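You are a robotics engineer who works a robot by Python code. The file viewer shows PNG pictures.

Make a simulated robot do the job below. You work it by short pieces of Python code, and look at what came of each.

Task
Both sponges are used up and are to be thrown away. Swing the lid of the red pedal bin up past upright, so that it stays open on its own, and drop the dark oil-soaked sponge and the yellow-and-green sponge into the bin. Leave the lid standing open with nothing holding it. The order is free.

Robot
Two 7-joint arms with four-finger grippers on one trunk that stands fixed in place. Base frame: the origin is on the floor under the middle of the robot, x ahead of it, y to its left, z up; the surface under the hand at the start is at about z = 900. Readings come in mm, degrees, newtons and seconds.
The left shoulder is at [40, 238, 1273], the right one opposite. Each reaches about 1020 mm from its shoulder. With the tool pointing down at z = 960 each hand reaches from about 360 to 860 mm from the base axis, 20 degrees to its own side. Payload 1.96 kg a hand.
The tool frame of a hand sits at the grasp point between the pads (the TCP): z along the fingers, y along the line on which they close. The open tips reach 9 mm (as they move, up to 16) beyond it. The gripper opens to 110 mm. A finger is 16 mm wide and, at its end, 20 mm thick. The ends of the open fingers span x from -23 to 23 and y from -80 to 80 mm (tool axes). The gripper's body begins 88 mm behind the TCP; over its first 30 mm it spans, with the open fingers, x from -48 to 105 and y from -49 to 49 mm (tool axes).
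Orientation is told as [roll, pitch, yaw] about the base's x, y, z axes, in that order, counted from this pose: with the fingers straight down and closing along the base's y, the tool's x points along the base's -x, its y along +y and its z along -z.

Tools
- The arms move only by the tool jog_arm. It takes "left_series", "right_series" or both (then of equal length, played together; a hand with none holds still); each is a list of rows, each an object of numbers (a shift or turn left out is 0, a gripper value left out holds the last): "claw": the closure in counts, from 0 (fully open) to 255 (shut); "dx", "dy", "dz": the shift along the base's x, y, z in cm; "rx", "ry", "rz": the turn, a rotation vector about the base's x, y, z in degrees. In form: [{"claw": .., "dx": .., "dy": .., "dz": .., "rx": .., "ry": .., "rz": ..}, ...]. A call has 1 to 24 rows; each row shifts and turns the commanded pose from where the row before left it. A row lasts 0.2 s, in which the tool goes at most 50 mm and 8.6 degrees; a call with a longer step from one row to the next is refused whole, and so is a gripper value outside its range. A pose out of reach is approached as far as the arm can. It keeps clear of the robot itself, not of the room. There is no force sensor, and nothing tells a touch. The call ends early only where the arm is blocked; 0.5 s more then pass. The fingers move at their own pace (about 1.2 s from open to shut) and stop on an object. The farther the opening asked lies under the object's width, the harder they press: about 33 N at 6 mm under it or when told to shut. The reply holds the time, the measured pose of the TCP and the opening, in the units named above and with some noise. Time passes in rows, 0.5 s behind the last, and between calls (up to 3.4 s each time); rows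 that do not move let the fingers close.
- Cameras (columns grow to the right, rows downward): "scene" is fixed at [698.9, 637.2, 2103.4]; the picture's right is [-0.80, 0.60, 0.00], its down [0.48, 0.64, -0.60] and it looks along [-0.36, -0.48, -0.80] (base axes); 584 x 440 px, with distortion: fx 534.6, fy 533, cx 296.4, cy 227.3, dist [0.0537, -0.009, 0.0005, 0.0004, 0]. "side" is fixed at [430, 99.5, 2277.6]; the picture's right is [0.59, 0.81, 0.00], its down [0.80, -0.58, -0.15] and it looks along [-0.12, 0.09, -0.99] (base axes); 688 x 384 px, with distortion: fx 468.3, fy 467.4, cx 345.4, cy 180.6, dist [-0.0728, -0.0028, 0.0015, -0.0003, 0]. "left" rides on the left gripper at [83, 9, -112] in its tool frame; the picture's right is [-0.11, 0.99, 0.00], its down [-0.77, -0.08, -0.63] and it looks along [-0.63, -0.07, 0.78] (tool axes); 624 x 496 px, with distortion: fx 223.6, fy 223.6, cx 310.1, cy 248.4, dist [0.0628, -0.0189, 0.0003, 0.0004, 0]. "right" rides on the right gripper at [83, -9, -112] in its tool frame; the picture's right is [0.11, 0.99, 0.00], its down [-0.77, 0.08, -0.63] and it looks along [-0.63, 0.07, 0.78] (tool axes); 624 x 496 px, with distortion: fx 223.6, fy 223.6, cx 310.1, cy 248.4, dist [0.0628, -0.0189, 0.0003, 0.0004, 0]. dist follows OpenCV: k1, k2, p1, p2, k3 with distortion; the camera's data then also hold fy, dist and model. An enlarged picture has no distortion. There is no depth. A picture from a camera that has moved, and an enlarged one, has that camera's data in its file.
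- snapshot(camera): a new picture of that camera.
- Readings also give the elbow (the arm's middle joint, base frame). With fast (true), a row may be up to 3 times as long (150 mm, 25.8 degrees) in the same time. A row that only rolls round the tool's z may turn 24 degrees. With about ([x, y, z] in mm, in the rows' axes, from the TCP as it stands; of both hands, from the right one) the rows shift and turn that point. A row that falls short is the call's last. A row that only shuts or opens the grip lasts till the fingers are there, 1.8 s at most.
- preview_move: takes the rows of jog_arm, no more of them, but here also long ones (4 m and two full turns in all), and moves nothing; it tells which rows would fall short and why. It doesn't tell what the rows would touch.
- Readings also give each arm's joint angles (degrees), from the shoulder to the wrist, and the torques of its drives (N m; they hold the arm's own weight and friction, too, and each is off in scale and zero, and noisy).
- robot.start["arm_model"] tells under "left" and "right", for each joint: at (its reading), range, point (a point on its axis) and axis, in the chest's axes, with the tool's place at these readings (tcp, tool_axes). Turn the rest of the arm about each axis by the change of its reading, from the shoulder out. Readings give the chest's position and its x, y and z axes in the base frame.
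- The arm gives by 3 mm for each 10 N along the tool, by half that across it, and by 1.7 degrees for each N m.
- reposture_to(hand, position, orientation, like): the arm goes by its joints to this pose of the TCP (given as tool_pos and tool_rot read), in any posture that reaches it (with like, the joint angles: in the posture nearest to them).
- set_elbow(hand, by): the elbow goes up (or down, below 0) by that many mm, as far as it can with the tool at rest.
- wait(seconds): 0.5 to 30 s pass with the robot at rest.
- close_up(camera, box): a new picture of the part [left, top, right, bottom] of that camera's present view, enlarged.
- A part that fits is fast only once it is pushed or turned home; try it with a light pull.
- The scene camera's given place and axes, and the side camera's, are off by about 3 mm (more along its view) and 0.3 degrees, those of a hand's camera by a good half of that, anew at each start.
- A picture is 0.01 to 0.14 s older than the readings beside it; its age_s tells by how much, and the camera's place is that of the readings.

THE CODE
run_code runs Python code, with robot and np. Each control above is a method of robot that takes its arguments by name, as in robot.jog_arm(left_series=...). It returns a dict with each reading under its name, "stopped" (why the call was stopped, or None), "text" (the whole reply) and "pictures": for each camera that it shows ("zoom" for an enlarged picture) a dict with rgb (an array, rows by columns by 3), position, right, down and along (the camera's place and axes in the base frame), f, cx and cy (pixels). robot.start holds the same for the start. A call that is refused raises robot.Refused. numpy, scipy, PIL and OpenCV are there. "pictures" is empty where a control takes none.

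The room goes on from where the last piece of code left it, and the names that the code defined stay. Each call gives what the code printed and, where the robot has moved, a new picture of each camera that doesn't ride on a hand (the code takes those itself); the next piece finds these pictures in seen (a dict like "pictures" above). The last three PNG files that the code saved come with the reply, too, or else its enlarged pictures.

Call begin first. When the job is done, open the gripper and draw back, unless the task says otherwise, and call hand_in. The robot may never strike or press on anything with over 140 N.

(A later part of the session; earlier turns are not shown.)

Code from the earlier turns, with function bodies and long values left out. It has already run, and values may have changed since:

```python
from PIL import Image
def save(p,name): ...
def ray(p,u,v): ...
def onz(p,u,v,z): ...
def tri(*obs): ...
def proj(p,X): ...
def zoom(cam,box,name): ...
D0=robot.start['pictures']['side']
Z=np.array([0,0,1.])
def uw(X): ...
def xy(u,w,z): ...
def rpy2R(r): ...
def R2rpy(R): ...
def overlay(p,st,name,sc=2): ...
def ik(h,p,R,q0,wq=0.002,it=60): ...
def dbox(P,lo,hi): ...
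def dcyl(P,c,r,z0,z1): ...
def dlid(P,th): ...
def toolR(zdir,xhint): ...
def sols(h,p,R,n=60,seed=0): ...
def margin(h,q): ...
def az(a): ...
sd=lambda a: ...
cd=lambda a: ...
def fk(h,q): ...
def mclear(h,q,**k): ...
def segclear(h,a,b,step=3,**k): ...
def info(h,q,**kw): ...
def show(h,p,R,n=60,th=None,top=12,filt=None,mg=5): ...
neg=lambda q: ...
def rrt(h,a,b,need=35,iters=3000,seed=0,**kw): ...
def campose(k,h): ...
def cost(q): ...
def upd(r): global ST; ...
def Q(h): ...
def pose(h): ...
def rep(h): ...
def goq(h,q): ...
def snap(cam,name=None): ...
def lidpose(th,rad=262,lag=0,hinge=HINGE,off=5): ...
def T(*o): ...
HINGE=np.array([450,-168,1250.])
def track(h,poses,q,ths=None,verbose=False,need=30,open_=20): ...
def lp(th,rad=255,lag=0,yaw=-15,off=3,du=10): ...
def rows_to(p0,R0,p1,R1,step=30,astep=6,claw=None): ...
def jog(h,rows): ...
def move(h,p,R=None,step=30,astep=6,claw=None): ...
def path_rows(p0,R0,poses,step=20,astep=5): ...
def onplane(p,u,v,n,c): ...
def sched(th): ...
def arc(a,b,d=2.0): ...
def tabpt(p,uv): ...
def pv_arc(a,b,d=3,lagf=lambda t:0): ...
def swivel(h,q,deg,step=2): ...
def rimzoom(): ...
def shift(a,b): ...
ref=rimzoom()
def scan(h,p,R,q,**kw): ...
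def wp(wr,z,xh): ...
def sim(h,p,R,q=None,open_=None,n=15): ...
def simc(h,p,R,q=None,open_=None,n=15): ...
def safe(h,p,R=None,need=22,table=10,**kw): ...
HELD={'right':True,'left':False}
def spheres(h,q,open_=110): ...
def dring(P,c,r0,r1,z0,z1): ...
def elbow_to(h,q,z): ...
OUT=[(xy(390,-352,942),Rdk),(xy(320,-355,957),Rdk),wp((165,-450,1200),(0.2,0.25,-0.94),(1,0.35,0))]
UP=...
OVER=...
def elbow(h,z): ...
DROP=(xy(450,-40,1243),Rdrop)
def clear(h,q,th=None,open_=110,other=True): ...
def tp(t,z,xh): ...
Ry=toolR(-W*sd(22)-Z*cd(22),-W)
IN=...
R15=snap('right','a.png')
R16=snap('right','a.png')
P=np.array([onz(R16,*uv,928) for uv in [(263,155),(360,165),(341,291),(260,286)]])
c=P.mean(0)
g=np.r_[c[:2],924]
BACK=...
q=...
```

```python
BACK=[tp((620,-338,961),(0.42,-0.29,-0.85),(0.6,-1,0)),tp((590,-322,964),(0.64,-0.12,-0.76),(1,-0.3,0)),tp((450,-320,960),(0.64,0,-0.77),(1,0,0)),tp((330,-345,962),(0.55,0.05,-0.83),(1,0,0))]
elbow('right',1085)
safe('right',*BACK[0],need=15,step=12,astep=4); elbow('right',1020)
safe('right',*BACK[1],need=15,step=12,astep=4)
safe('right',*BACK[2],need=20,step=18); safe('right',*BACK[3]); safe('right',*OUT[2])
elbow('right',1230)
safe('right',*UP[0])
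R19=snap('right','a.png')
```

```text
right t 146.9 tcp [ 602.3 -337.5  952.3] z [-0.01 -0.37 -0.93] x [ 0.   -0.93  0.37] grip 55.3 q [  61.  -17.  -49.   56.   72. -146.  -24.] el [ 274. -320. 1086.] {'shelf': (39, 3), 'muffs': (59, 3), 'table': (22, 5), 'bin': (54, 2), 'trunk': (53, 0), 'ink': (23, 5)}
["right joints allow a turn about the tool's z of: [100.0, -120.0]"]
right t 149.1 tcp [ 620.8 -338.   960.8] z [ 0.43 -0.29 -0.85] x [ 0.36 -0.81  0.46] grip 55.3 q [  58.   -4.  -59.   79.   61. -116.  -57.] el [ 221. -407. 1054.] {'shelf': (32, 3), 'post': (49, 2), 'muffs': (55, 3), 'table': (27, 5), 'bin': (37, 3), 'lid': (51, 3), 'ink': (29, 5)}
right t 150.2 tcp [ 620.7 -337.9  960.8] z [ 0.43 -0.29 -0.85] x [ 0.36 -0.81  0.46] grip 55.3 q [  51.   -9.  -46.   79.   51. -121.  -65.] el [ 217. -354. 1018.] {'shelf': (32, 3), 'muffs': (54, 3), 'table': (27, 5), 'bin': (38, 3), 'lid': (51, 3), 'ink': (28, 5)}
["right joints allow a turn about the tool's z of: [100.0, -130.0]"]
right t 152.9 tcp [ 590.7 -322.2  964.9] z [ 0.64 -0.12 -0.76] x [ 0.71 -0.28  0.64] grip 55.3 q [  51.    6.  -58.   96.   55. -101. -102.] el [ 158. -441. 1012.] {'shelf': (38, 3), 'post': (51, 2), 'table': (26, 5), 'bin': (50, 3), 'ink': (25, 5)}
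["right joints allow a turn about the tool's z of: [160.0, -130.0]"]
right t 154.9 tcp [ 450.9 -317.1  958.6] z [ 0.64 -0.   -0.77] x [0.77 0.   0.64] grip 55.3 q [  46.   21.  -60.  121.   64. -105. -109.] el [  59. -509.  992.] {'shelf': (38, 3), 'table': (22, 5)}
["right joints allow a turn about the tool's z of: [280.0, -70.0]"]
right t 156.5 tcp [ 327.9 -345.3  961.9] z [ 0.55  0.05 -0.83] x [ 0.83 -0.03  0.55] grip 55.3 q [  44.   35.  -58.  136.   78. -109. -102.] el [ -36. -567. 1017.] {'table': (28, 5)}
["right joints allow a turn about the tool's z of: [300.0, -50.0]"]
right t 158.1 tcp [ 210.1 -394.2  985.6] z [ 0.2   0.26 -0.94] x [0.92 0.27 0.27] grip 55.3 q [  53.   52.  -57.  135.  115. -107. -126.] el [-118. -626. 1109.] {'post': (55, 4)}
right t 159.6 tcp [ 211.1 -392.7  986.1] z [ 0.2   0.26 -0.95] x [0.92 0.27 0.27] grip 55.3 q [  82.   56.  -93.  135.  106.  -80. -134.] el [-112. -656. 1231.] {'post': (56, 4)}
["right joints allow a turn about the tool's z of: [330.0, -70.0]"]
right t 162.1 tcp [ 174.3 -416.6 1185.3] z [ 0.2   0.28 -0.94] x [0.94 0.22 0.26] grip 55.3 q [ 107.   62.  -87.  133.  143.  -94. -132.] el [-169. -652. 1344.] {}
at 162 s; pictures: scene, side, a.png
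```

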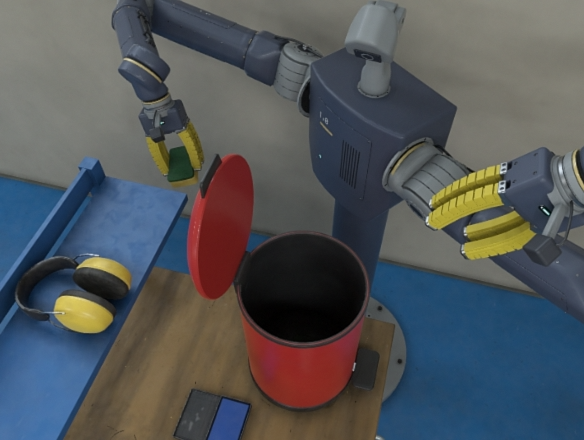

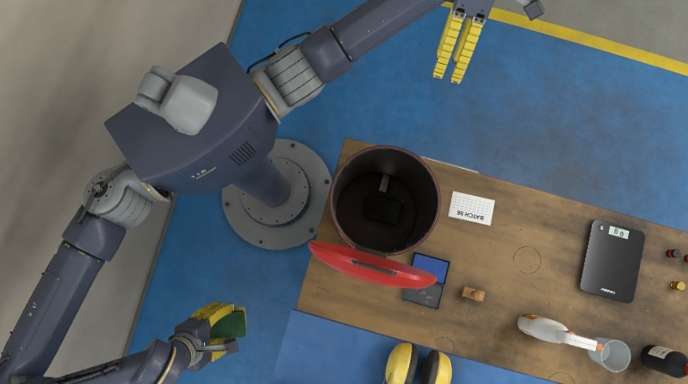

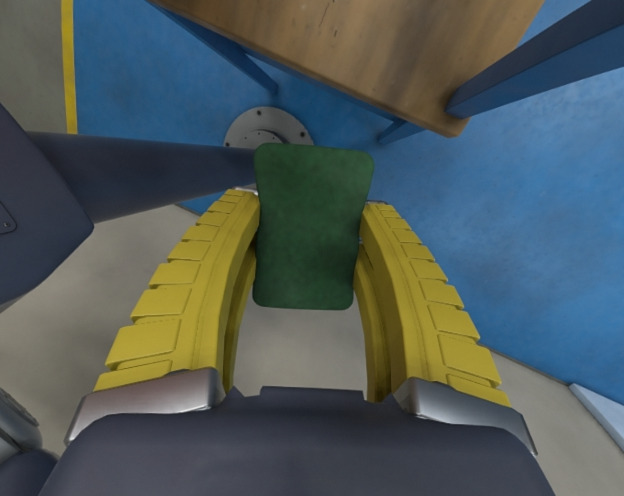

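```python
safe('right',*UP[1]); safe('right',*UP[2]); safe('right',*OVER[0],need=30); safe('right',*OVER[1],need=30)
elbow('right',1670)
safe('right',*OVER[2],need=30)
safe('right',*DROP,step=15)
R20=snap('right','a.png')
jog('right',[dict(claw=c_) for c_ in (105,85,65,50,50,50)]); HELD['right']=False
safe('right',*OVER[2],step=18)
R21=snap('right','b.png')
z=robot.close_up(camera='right',box=[240,160,370,290])['pictures']['zoom']
Image.fromarray((255*(np.asarray(z['rgb'])/255.)**0.5).astype(np.uint8)).save('c.png')
```

```text
["right joints allow a turn about the tool's z of: [340.0, -80.0]"]
right t 164.1 tcp [ 221.1 -379.5 1331.1] z [ 0.42  0.25 -0.87] x [0.86 0.19 0.47] grip 55.3 q [ 120.   55.  -80.  128.  148.  -91. -126.] el [-135. -636. 1418.] {}
["right joints allow a turn about the tool's z of: [310.0, -90.0]"]
right t 166.1 tcp [ 232.2 -275.8 1452.3] z [ 0.46  0.15 -0.87] x [0.86 0.15 0.48] grip 55.3 q [ 138.   40.  -79.  120.  156.  -95. -109.] el [ -85. -561. 1547.] {}
["right joints allow a turn about the tool's z of: [290.0, -120.0]"]
right t 168.1 tcp [ 249.7 -117.4 1479.5] z [ 0.46  0.15 -0.87] x [0.87 0.14 0.48] grip 55.3 q [148.  21. -78. 115. 156. -86. -99.] el [ -20. -451. 1636.] {}
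["right joints allow a turn about the tool's z of: [290.0, -140.0]"]
right t 170.0 tcp [ 330.6  -21.  1415. ] z [ 0.5   0.12 -0.86] x [0.85 0.15 0.51] grip 55.3 q [146.   4. -82. 112. 140. -75. -91.] el [  78. -361. 1644.] {}
right t 170.7 tcp [ 330.2  -20.9 1415.3] z [ 0.5   0.12 -0.86] x [0.84 0.15 0.52] grip 55.3 q [ 153.    5.  -89.  112.  143.  -66. -100.] el [  42. -341. 1668.] {}
["right joints allow a turn about the tool's z of: [310.0, -100.0]"]
right t 172.6 tcp [ 446.8  -34.7 1323.7] z [ 0.55  0.06 -0.83] x [0.83 0.08 0.55] grip 55.3 q [143.  -5. -98. 107. 122. -60. -91.] el [ 139. -320. 1621.] {}
["right joints allow a turn about the tool's z of: [140.0, -100.0]"]
right t 174.2 tcp [ 448.9  -39.6 1242.8] z [ 0.55  0.06 -0.83] x [0.83 0.08 0.55] grip 55.3 q [ 140.   -8. -104.  114.  108.  -54.  -81.] el [ 171. -316. 1600.] {'bin': (43, 5), 'lid': (33, 2)}
["right joints allow a turn about the tool's z of: [140.0, -100.0]"]
right t 175.9 tcp [ 450.2  -41.8 1243.1] z [ 0.55  0.06 -0.83] x [0.83 0.08 0.55] grip 89.4 q [ 139.   -8. -104.  114.  108.  -54.  -82.] el [ 172. -319. 1594.] {'bin': (37, 5), 'lid': (32, 2)}
["right joints allow a turn about the tool's z of: [310.0, -100.0]"]
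right t 177.3 tcp [ 448.   -37.5 1324.9] z [ 0.55  0.06 -0.83] x [0.83 0.08 0.55] grip 89.4 q [143.  -5. -98. 107. 123. -60. -92.] el [ 136. -322. 1623.] {}
at 177 s; pictures: scene, side, a.png, b.png, c.png
```

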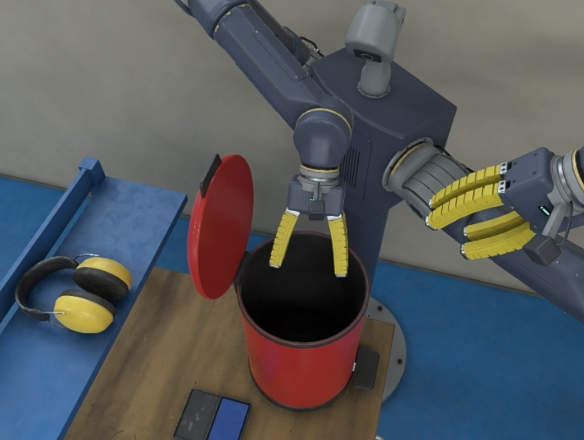

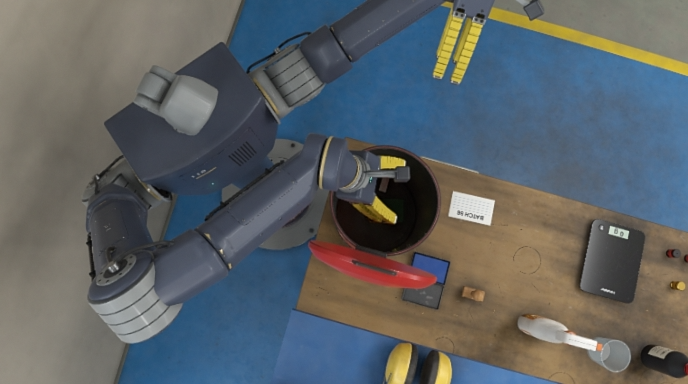

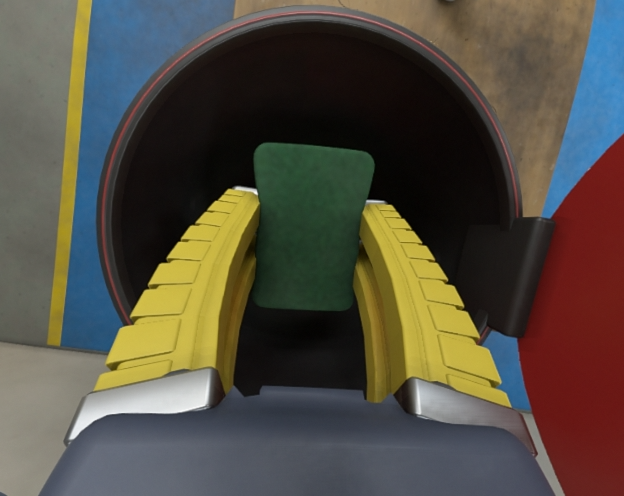

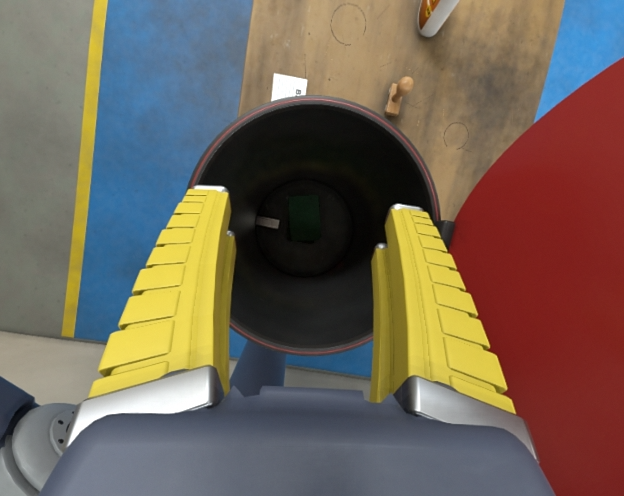

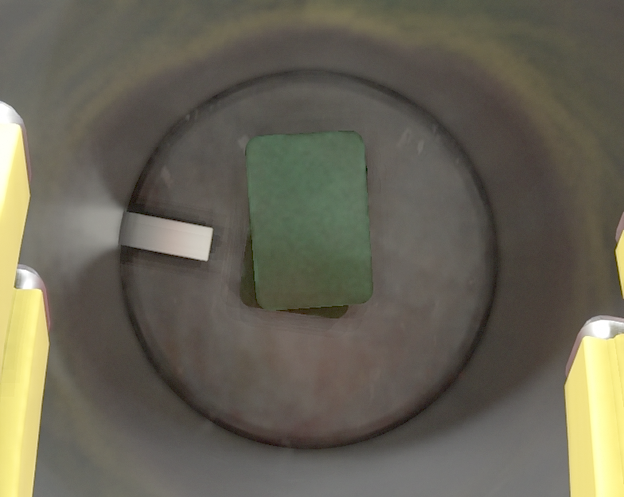

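```python
safe('right',*OVER[1],need=30); safe('right',*OVER[0],need=30); safe('right',*UP[2])
safe('right',*wp((80,-420,1640),(0.46,0.2,-0.87),(1,0.25,0)))
upd(robot.jog_arm(left_series=[dict(claw=0)],right_series=[dict(claw=0)]))
upd(robot.wait(seconds=8)); rep('left'); rep('right')
Za=zoom('scene',[160,130,420,420],'a.png'); Zb=zoom('side',[295,130,495,320],'b.png')
Image.fromarray((255*(np.asarray(Zb['rgb'])/255.)**0.7).astype(np.uint8)).save('b.png')
S1=snap('scene'); D1=snap('side')
Image.fromarray(np.abs(D1['rgb'].astype(int)-D0['rgb'].astype(int)).clip(0,85).astype(np.uint8)*3).save('c.png')
```

```text
["right joints allow a turn about the tool's z of: [290.0, -140.0]"]
right t 179.2 tcp [ 329.4  -20.8 1416.6] z [ 0.5   0.11 -0.86] x [0.84 0.15 0.52] grip 89.4 q [151.   5. -86. 112. 142. -70. -96.] el [  51. -345. 1660.] {}
["right joints allow a turn about the tool's z of: [290.0, -120.0]"]
right t 181.1 tcp [ 250.7 -115.2 1480. ] z [ 0.46  0.16 -0.87] x [0.86 0.14 0.48] grip 89.4 q [ 149.   22.  -80.  115.  157.  -84. -100.] el [ -29. -448. 1638.] {}
["right joints allow a turn about the tool's z of: [310.0, -90.0]"]
right t 183.1 tcp [ 229.8 -276.5 1449.7] z [ 0.47  0.15 -0.87] x [0.86 0.14 0.48] grip 89.4 q [ 141.   40.  -82.  121.  157.  -92. -112.] el [ -98. -556. 1553.] {}
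["right joints allow a turn about the tool's z of: [300.0, -60.0]"]
right t 184.6 tcp [ 185.1 -374.6 1443.3] z [ 0.45  0.2  -0.87] x [0.86 0.17 0.49] grip 89.4 q [ 136.   54.  -82.  119.  163. -102. -123.] el [-168. -598. 1481.] {}
left t 193.7 tcp [ 477.9  168.4 1541.3] z [-0.01 -0.64 -0.77] x [ 1.   -0.01 -0.01] grip 110.3 q [156.  75. -83. 101. -97. 144.  37.] el [ 477.  462. 1405.] {}
right t 193.7 tcp [ 184.9 -374.5 1443.4] z [ 0.45  0.2  -0.87] x [0.86 0.17 0.49] grip 110.0 q [ 136.   54.  -82.  119.  163. -102. -123.] el [-168. -598. 1481.] {}
a.png (443, 584, 3)
b.png (382, 688, 3)
at 194 s; pictures: scene, side, a.png, b.png, c.png
```

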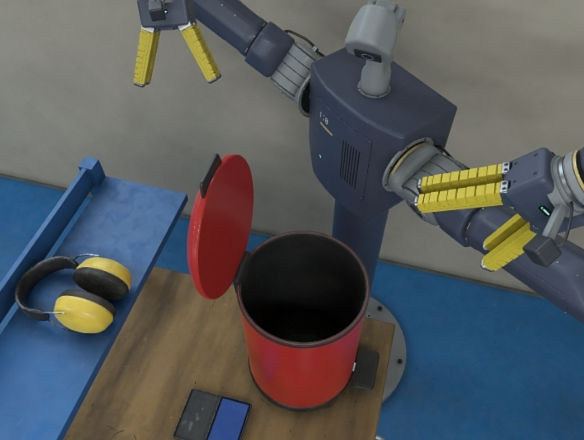

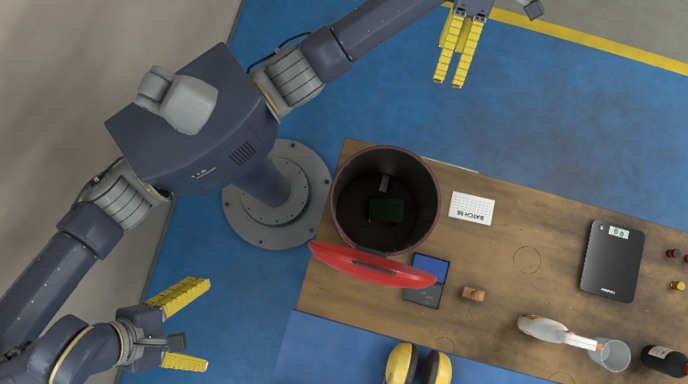

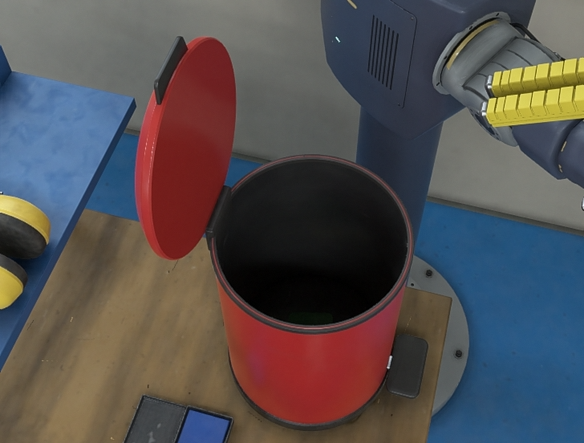

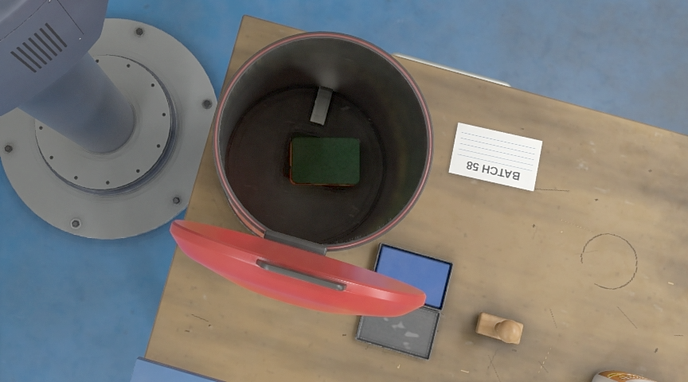

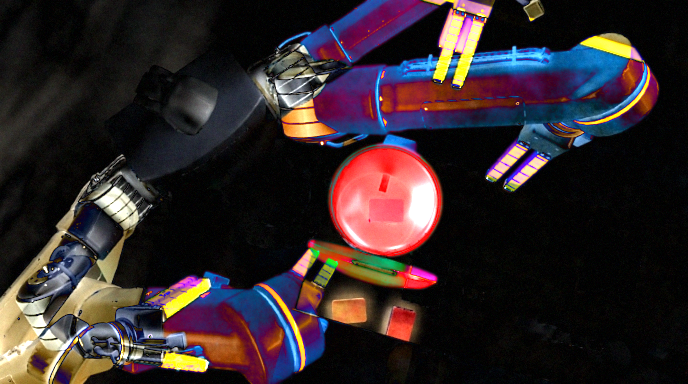

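```python
for o in ([(Za,180,37),(Zb,259,264)],[(Za,157,84),(Zb,345,288)]):
    X,e=T(*o); d=X-HINGE; print(X,e,'angle',np.degrees(np.arctan2(d[2],d[1])).round(1))
print('rim shift px',shift(ref,rimzoom()))
```

```text
[ 417.7 -195.9 1514. ] [1.7, 1.7] angle 96.0
[ 488.1 -193.3 1520.6] [0.1, 0.1] angle 95.3
rim shift px [-0.21  0.53]
at 194 s; pictures: 291_zoom.png
```

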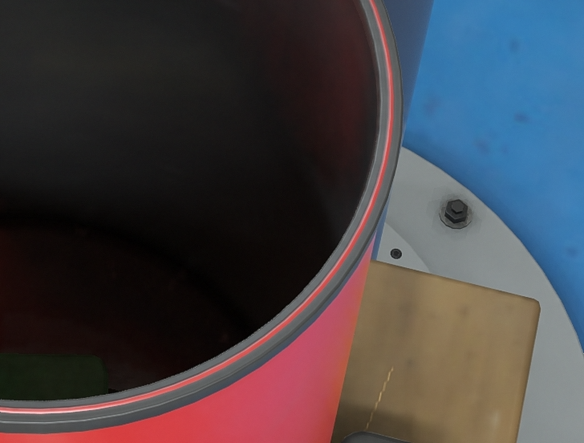

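Request:
hand_in()

```text
Handed in.
```

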